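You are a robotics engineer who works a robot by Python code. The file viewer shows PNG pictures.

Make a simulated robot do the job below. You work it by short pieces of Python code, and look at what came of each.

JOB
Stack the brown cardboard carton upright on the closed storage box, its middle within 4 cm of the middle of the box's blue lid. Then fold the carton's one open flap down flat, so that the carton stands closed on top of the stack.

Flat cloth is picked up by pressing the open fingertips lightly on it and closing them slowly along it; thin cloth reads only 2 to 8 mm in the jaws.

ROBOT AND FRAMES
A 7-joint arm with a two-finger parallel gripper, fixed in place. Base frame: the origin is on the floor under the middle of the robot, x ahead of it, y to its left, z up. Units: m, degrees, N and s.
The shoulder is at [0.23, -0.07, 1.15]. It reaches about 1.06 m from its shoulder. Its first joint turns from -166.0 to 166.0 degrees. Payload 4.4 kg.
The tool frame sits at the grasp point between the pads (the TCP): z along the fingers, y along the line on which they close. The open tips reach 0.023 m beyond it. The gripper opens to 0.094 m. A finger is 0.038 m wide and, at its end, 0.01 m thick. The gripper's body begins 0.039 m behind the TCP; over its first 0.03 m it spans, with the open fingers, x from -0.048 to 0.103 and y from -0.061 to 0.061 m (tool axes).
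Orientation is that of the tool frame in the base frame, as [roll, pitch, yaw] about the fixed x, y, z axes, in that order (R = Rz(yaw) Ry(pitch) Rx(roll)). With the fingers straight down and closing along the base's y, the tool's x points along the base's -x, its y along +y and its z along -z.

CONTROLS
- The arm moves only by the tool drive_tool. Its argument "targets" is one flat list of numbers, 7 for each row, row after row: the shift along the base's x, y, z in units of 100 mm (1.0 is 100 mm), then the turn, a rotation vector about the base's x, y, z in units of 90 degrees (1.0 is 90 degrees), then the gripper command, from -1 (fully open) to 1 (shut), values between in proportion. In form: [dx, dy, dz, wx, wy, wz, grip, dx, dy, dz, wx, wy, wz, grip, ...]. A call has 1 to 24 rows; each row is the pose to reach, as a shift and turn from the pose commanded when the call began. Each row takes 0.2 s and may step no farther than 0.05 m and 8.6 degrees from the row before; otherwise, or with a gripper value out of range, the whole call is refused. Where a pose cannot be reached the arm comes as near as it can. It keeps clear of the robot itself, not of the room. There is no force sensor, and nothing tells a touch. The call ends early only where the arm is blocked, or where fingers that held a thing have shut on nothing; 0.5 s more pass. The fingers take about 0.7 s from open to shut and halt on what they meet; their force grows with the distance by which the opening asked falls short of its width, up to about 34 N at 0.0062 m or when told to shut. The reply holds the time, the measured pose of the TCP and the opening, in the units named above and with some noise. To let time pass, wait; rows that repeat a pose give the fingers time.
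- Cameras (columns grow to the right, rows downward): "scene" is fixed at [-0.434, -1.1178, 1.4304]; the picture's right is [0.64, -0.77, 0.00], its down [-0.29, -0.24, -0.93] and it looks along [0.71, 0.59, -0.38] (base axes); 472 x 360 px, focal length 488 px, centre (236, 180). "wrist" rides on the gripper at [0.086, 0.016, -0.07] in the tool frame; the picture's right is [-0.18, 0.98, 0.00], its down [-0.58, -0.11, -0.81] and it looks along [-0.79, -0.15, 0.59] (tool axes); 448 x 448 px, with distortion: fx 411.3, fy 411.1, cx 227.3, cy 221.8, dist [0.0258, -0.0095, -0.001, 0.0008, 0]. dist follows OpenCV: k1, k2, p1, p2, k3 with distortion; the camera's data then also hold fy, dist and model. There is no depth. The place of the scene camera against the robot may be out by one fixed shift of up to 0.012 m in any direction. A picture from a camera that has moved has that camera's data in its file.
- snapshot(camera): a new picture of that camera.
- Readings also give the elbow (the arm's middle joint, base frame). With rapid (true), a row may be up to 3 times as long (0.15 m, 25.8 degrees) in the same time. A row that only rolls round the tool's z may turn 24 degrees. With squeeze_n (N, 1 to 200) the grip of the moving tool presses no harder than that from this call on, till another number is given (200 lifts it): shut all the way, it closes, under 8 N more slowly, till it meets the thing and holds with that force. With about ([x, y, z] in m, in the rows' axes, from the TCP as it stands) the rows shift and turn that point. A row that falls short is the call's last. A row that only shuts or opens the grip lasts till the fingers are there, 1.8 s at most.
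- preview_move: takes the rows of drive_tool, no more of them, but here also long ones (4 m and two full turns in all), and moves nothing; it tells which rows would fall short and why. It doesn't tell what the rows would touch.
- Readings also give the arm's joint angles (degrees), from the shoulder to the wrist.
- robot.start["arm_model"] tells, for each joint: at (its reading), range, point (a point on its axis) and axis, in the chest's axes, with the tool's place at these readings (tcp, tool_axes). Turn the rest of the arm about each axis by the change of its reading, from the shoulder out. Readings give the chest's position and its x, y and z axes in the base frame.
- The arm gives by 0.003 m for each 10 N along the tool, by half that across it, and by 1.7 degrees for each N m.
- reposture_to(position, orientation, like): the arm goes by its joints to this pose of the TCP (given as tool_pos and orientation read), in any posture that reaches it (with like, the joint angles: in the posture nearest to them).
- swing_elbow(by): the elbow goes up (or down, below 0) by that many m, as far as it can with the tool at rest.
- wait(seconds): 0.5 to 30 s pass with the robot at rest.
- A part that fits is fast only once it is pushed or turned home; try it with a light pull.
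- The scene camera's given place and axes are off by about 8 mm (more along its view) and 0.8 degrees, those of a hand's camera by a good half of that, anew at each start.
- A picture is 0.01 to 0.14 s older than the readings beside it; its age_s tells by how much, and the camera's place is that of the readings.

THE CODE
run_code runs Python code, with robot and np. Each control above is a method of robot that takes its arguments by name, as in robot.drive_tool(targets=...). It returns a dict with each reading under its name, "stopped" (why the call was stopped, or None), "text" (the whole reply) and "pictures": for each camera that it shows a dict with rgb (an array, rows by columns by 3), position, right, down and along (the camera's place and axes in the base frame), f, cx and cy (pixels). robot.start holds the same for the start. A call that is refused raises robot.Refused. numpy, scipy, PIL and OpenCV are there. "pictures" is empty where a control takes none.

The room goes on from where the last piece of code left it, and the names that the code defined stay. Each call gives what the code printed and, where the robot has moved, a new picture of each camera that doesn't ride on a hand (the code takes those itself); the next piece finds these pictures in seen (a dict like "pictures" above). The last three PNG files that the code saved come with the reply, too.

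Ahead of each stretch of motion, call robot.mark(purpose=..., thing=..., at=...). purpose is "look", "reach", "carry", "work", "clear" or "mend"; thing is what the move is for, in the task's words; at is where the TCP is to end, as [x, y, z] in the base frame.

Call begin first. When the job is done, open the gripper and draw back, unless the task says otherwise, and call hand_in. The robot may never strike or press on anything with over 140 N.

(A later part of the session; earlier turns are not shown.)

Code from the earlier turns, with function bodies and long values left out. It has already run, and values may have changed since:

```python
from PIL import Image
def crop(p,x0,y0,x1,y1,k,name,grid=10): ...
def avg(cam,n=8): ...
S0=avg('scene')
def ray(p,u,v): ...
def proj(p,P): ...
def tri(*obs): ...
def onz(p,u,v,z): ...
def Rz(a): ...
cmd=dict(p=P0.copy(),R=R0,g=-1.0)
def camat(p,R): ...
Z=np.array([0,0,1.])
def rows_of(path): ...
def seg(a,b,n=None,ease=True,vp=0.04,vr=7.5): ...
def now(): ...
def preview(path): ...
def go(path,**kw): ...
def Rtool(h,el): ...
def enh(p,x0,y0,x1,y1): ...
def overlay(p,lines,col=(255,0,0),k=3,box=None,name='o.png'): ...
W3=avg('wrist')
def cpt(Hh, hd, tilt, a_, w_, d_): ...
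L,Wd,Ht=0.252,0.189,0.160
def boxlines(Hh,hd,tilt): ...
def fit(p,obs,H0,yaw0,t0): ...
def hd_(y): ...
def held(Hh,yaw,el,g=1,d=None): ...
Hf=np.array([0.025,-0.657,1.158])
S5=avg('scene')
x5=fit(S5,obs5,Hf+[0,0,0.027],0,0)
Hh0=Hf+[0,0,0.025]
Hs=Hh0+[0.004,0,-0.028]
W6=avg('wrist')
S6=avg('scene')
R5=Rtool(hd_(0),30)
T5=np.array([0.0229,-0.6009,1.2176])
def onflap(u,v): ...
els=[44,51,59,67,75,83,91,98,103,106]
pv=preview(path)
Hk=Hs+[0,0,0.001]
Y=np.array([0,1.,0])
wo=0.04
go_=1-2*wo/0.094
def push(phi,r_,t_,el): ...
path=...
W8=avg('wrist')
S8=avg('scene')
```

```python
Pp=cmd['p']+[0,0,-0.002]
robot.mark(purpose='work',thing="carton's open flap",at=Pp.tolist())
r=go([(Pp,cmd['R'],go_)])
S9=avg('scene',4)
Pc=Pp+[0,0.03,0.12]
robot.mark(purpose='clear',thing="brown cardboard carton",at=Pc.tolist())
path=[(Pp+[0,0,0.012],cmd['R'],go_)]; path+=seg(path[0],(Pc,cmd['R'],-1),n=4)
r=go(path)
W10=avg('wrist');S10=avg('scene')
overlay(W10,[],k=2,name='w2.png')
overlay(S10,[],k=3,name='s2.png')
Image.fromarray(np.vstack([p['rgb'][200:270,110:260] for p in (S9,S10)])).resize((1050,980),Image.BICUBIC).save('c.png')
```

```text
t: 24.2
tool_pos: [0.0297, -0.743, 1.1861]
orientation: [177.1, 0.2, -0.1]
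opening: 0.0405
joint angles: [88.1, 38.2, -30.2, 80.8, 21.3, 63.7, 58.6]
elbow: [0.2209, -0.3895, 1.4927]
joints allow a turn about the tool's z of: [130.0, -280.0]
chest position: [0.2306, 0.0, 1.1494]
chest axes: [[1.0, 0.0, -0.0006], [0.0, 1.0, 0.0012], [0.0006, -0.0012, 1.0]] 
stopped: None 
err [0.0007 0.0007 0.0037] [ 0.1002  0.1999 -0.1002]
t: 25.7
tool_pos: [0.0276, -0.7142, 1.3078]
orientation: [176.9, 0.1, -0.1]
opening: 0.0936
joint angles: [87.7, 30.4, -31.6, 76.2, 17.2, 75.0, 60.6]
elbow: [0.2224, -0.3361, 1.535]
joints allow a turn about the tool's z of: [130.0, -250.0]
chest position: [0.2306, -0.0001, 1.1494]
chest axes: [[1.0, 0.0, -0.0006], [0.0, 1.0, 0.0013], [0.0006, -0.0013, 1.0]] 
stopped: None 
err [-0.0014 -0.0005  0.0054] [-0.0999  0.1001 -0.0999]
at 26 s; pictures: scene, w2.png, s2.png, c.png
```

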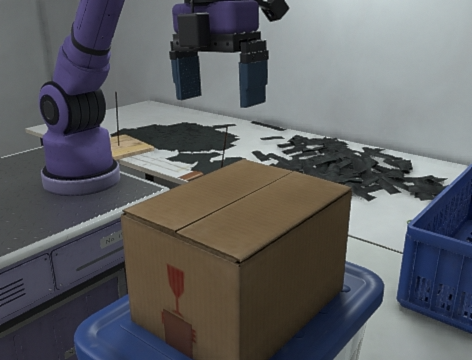

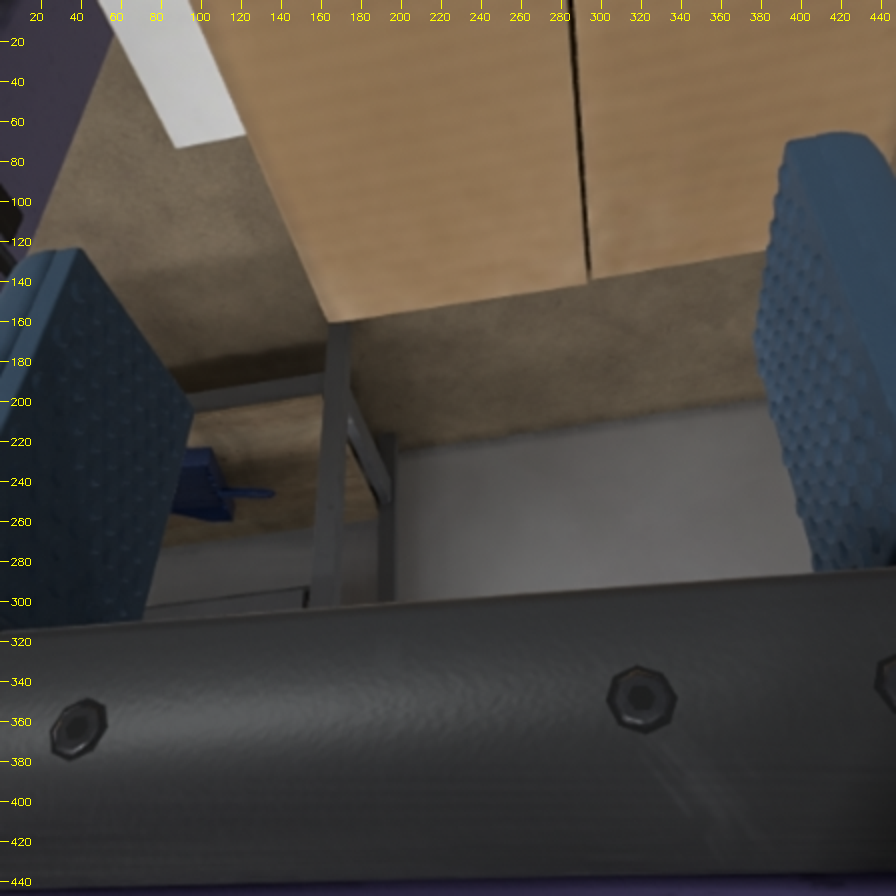

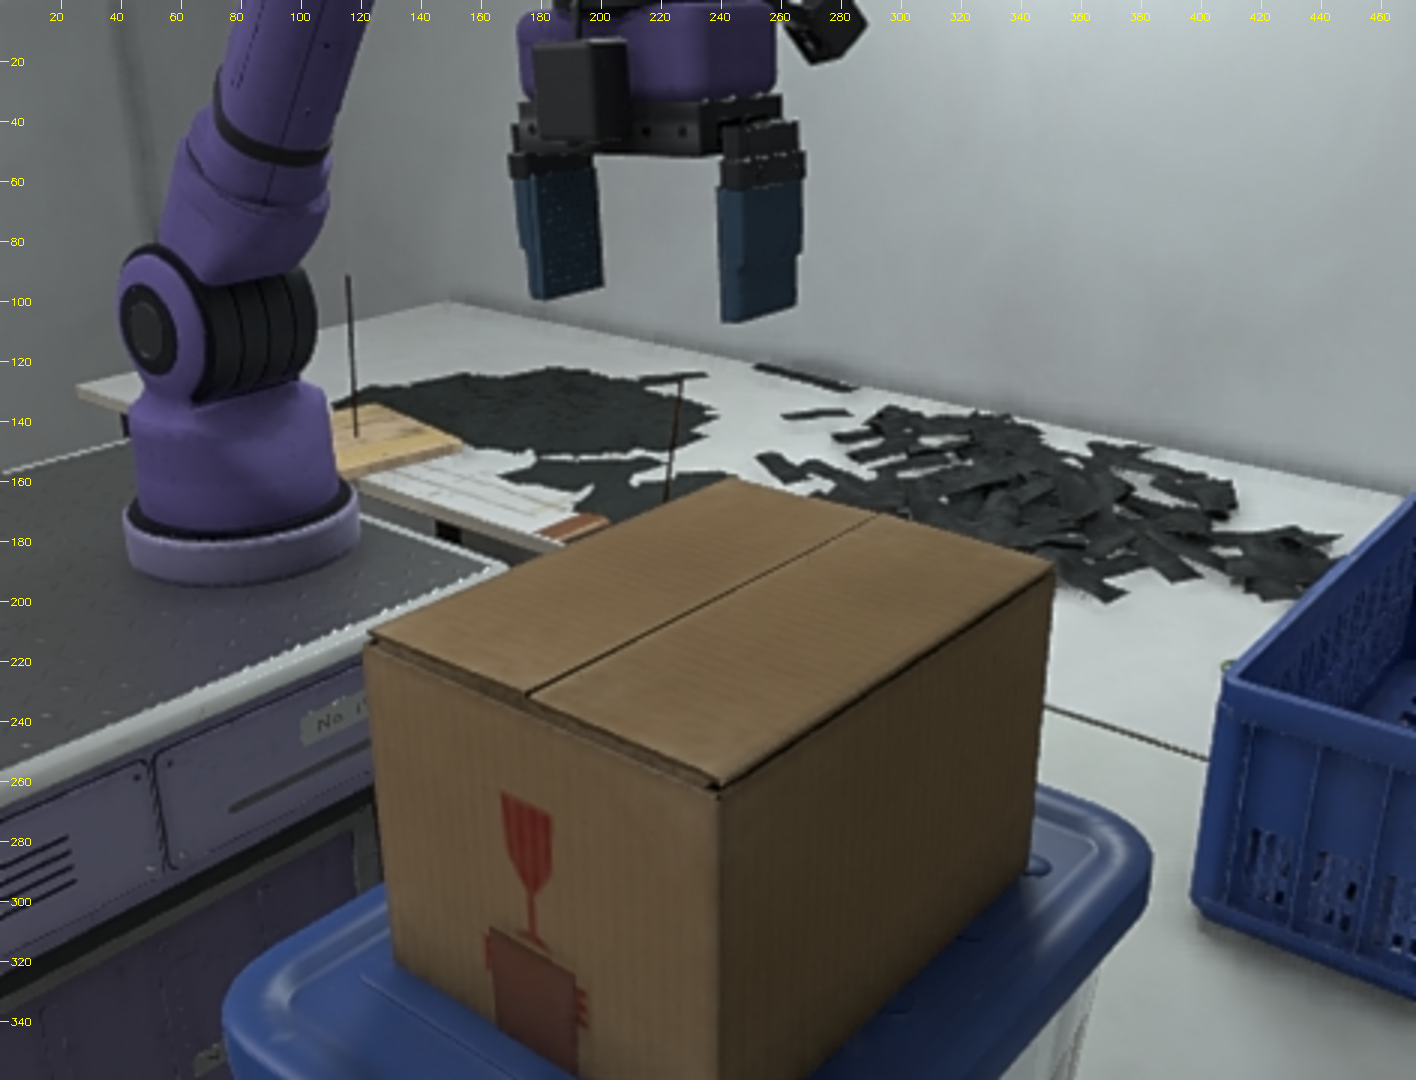

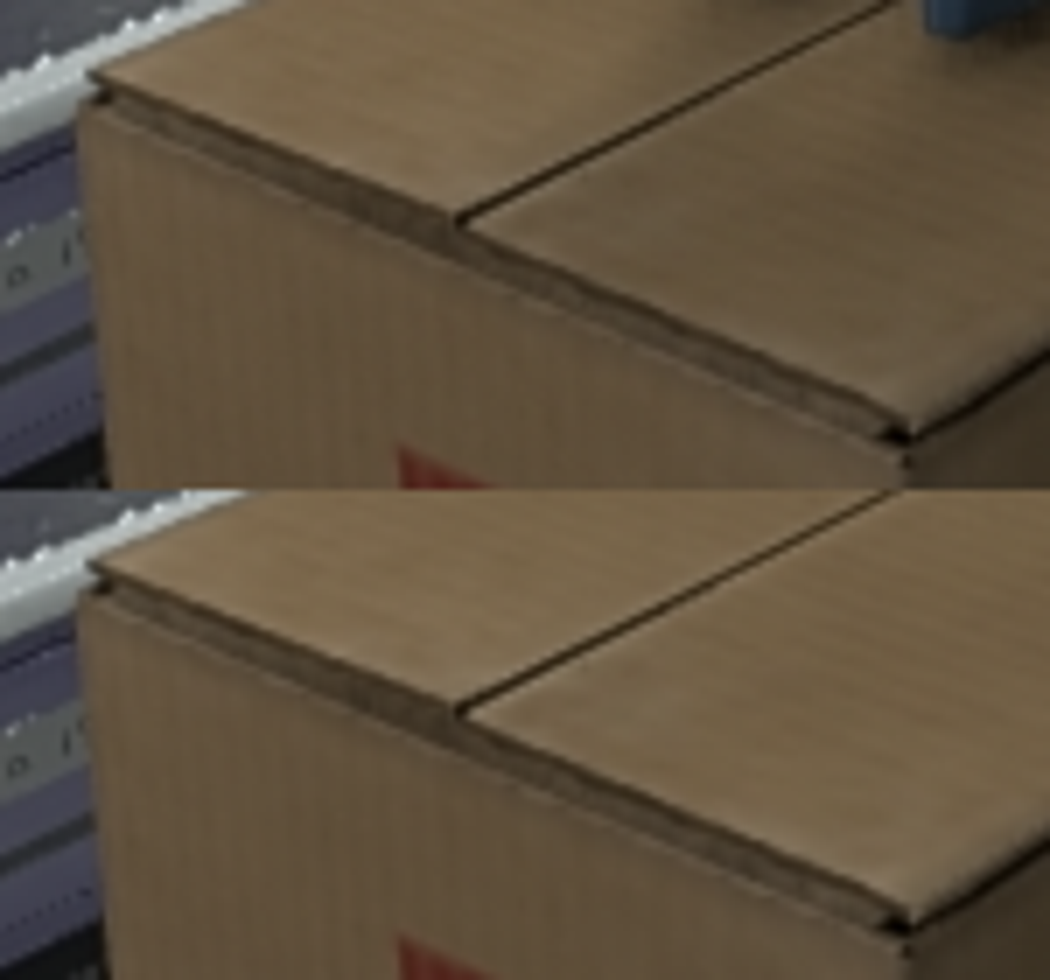

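```python
robot.wait(seconds=1.5)
S11=avg('scene')
xf=fit(S11,[((0,0,0),(120.8,214)),((0,1,0),(239,264.5)),((1,1,0),(351,190)),((1,1,1),(342,287)),((0,0,1),(131,320))],x5[:3]+Hs-Hh0,0,0)
cf=cpt(xf[:3],hd_(xf[3]),xf[4],0,Wd/2,Ht);print(cf,'off by',np.linalg.norm(cf[:2]-[0.023,-0.749]))
Image.fromarray(np.hstack([np.clip(abs(S11['rgb'].astype(int)-q['rgb'])*4,0,255).astype(np.uint8) for q in (S0,S10)])).resize((1416,540)).save('c.png')
```

```text
[ 0.0236 -0.656   1.1595  0.5838 -0.2358] [-0.2  0.6 -0.4  0.8  0.2 -0.5  0.2 -0.7  0.3 -0.6  0.3 -0.3  0.   0.6]
[ 0.0246 -0.7511  0.9999] off by 0.0026738344326705478
at 27 s; pictures: scene, c.png
```

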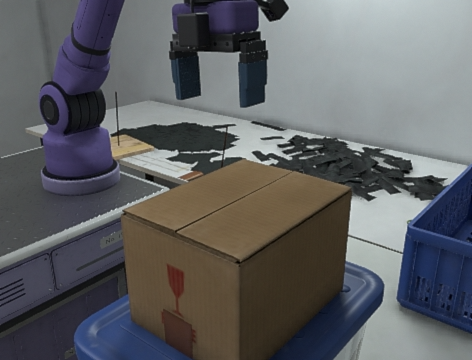

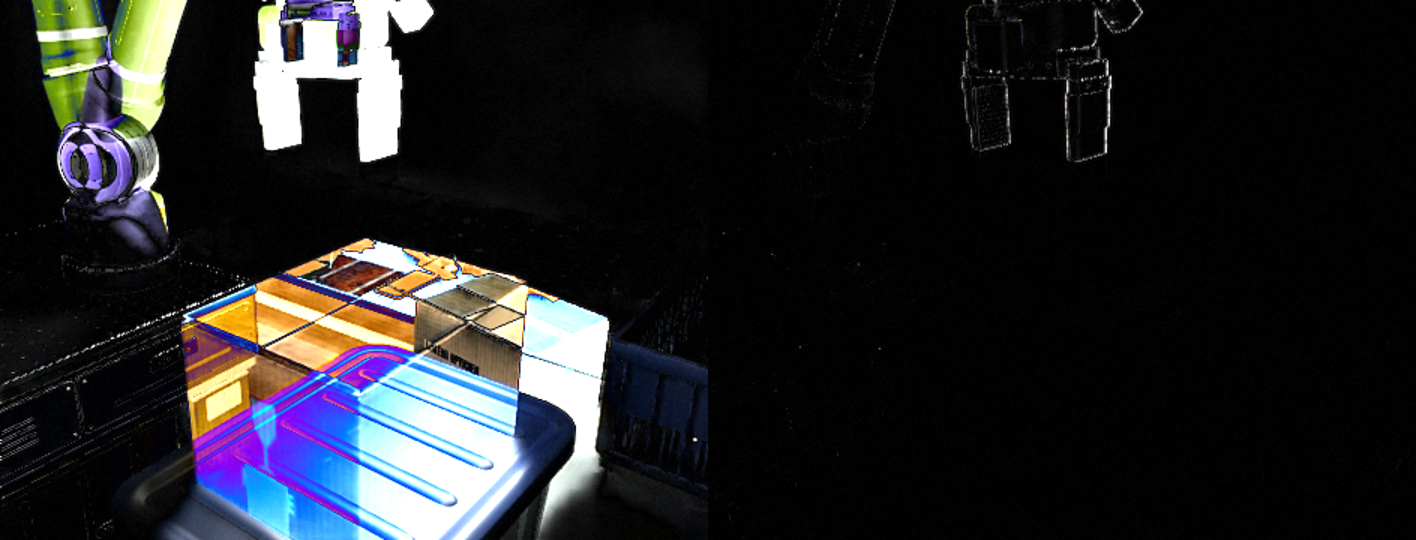

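Request:
hand_in()

```text
Handed in.
```

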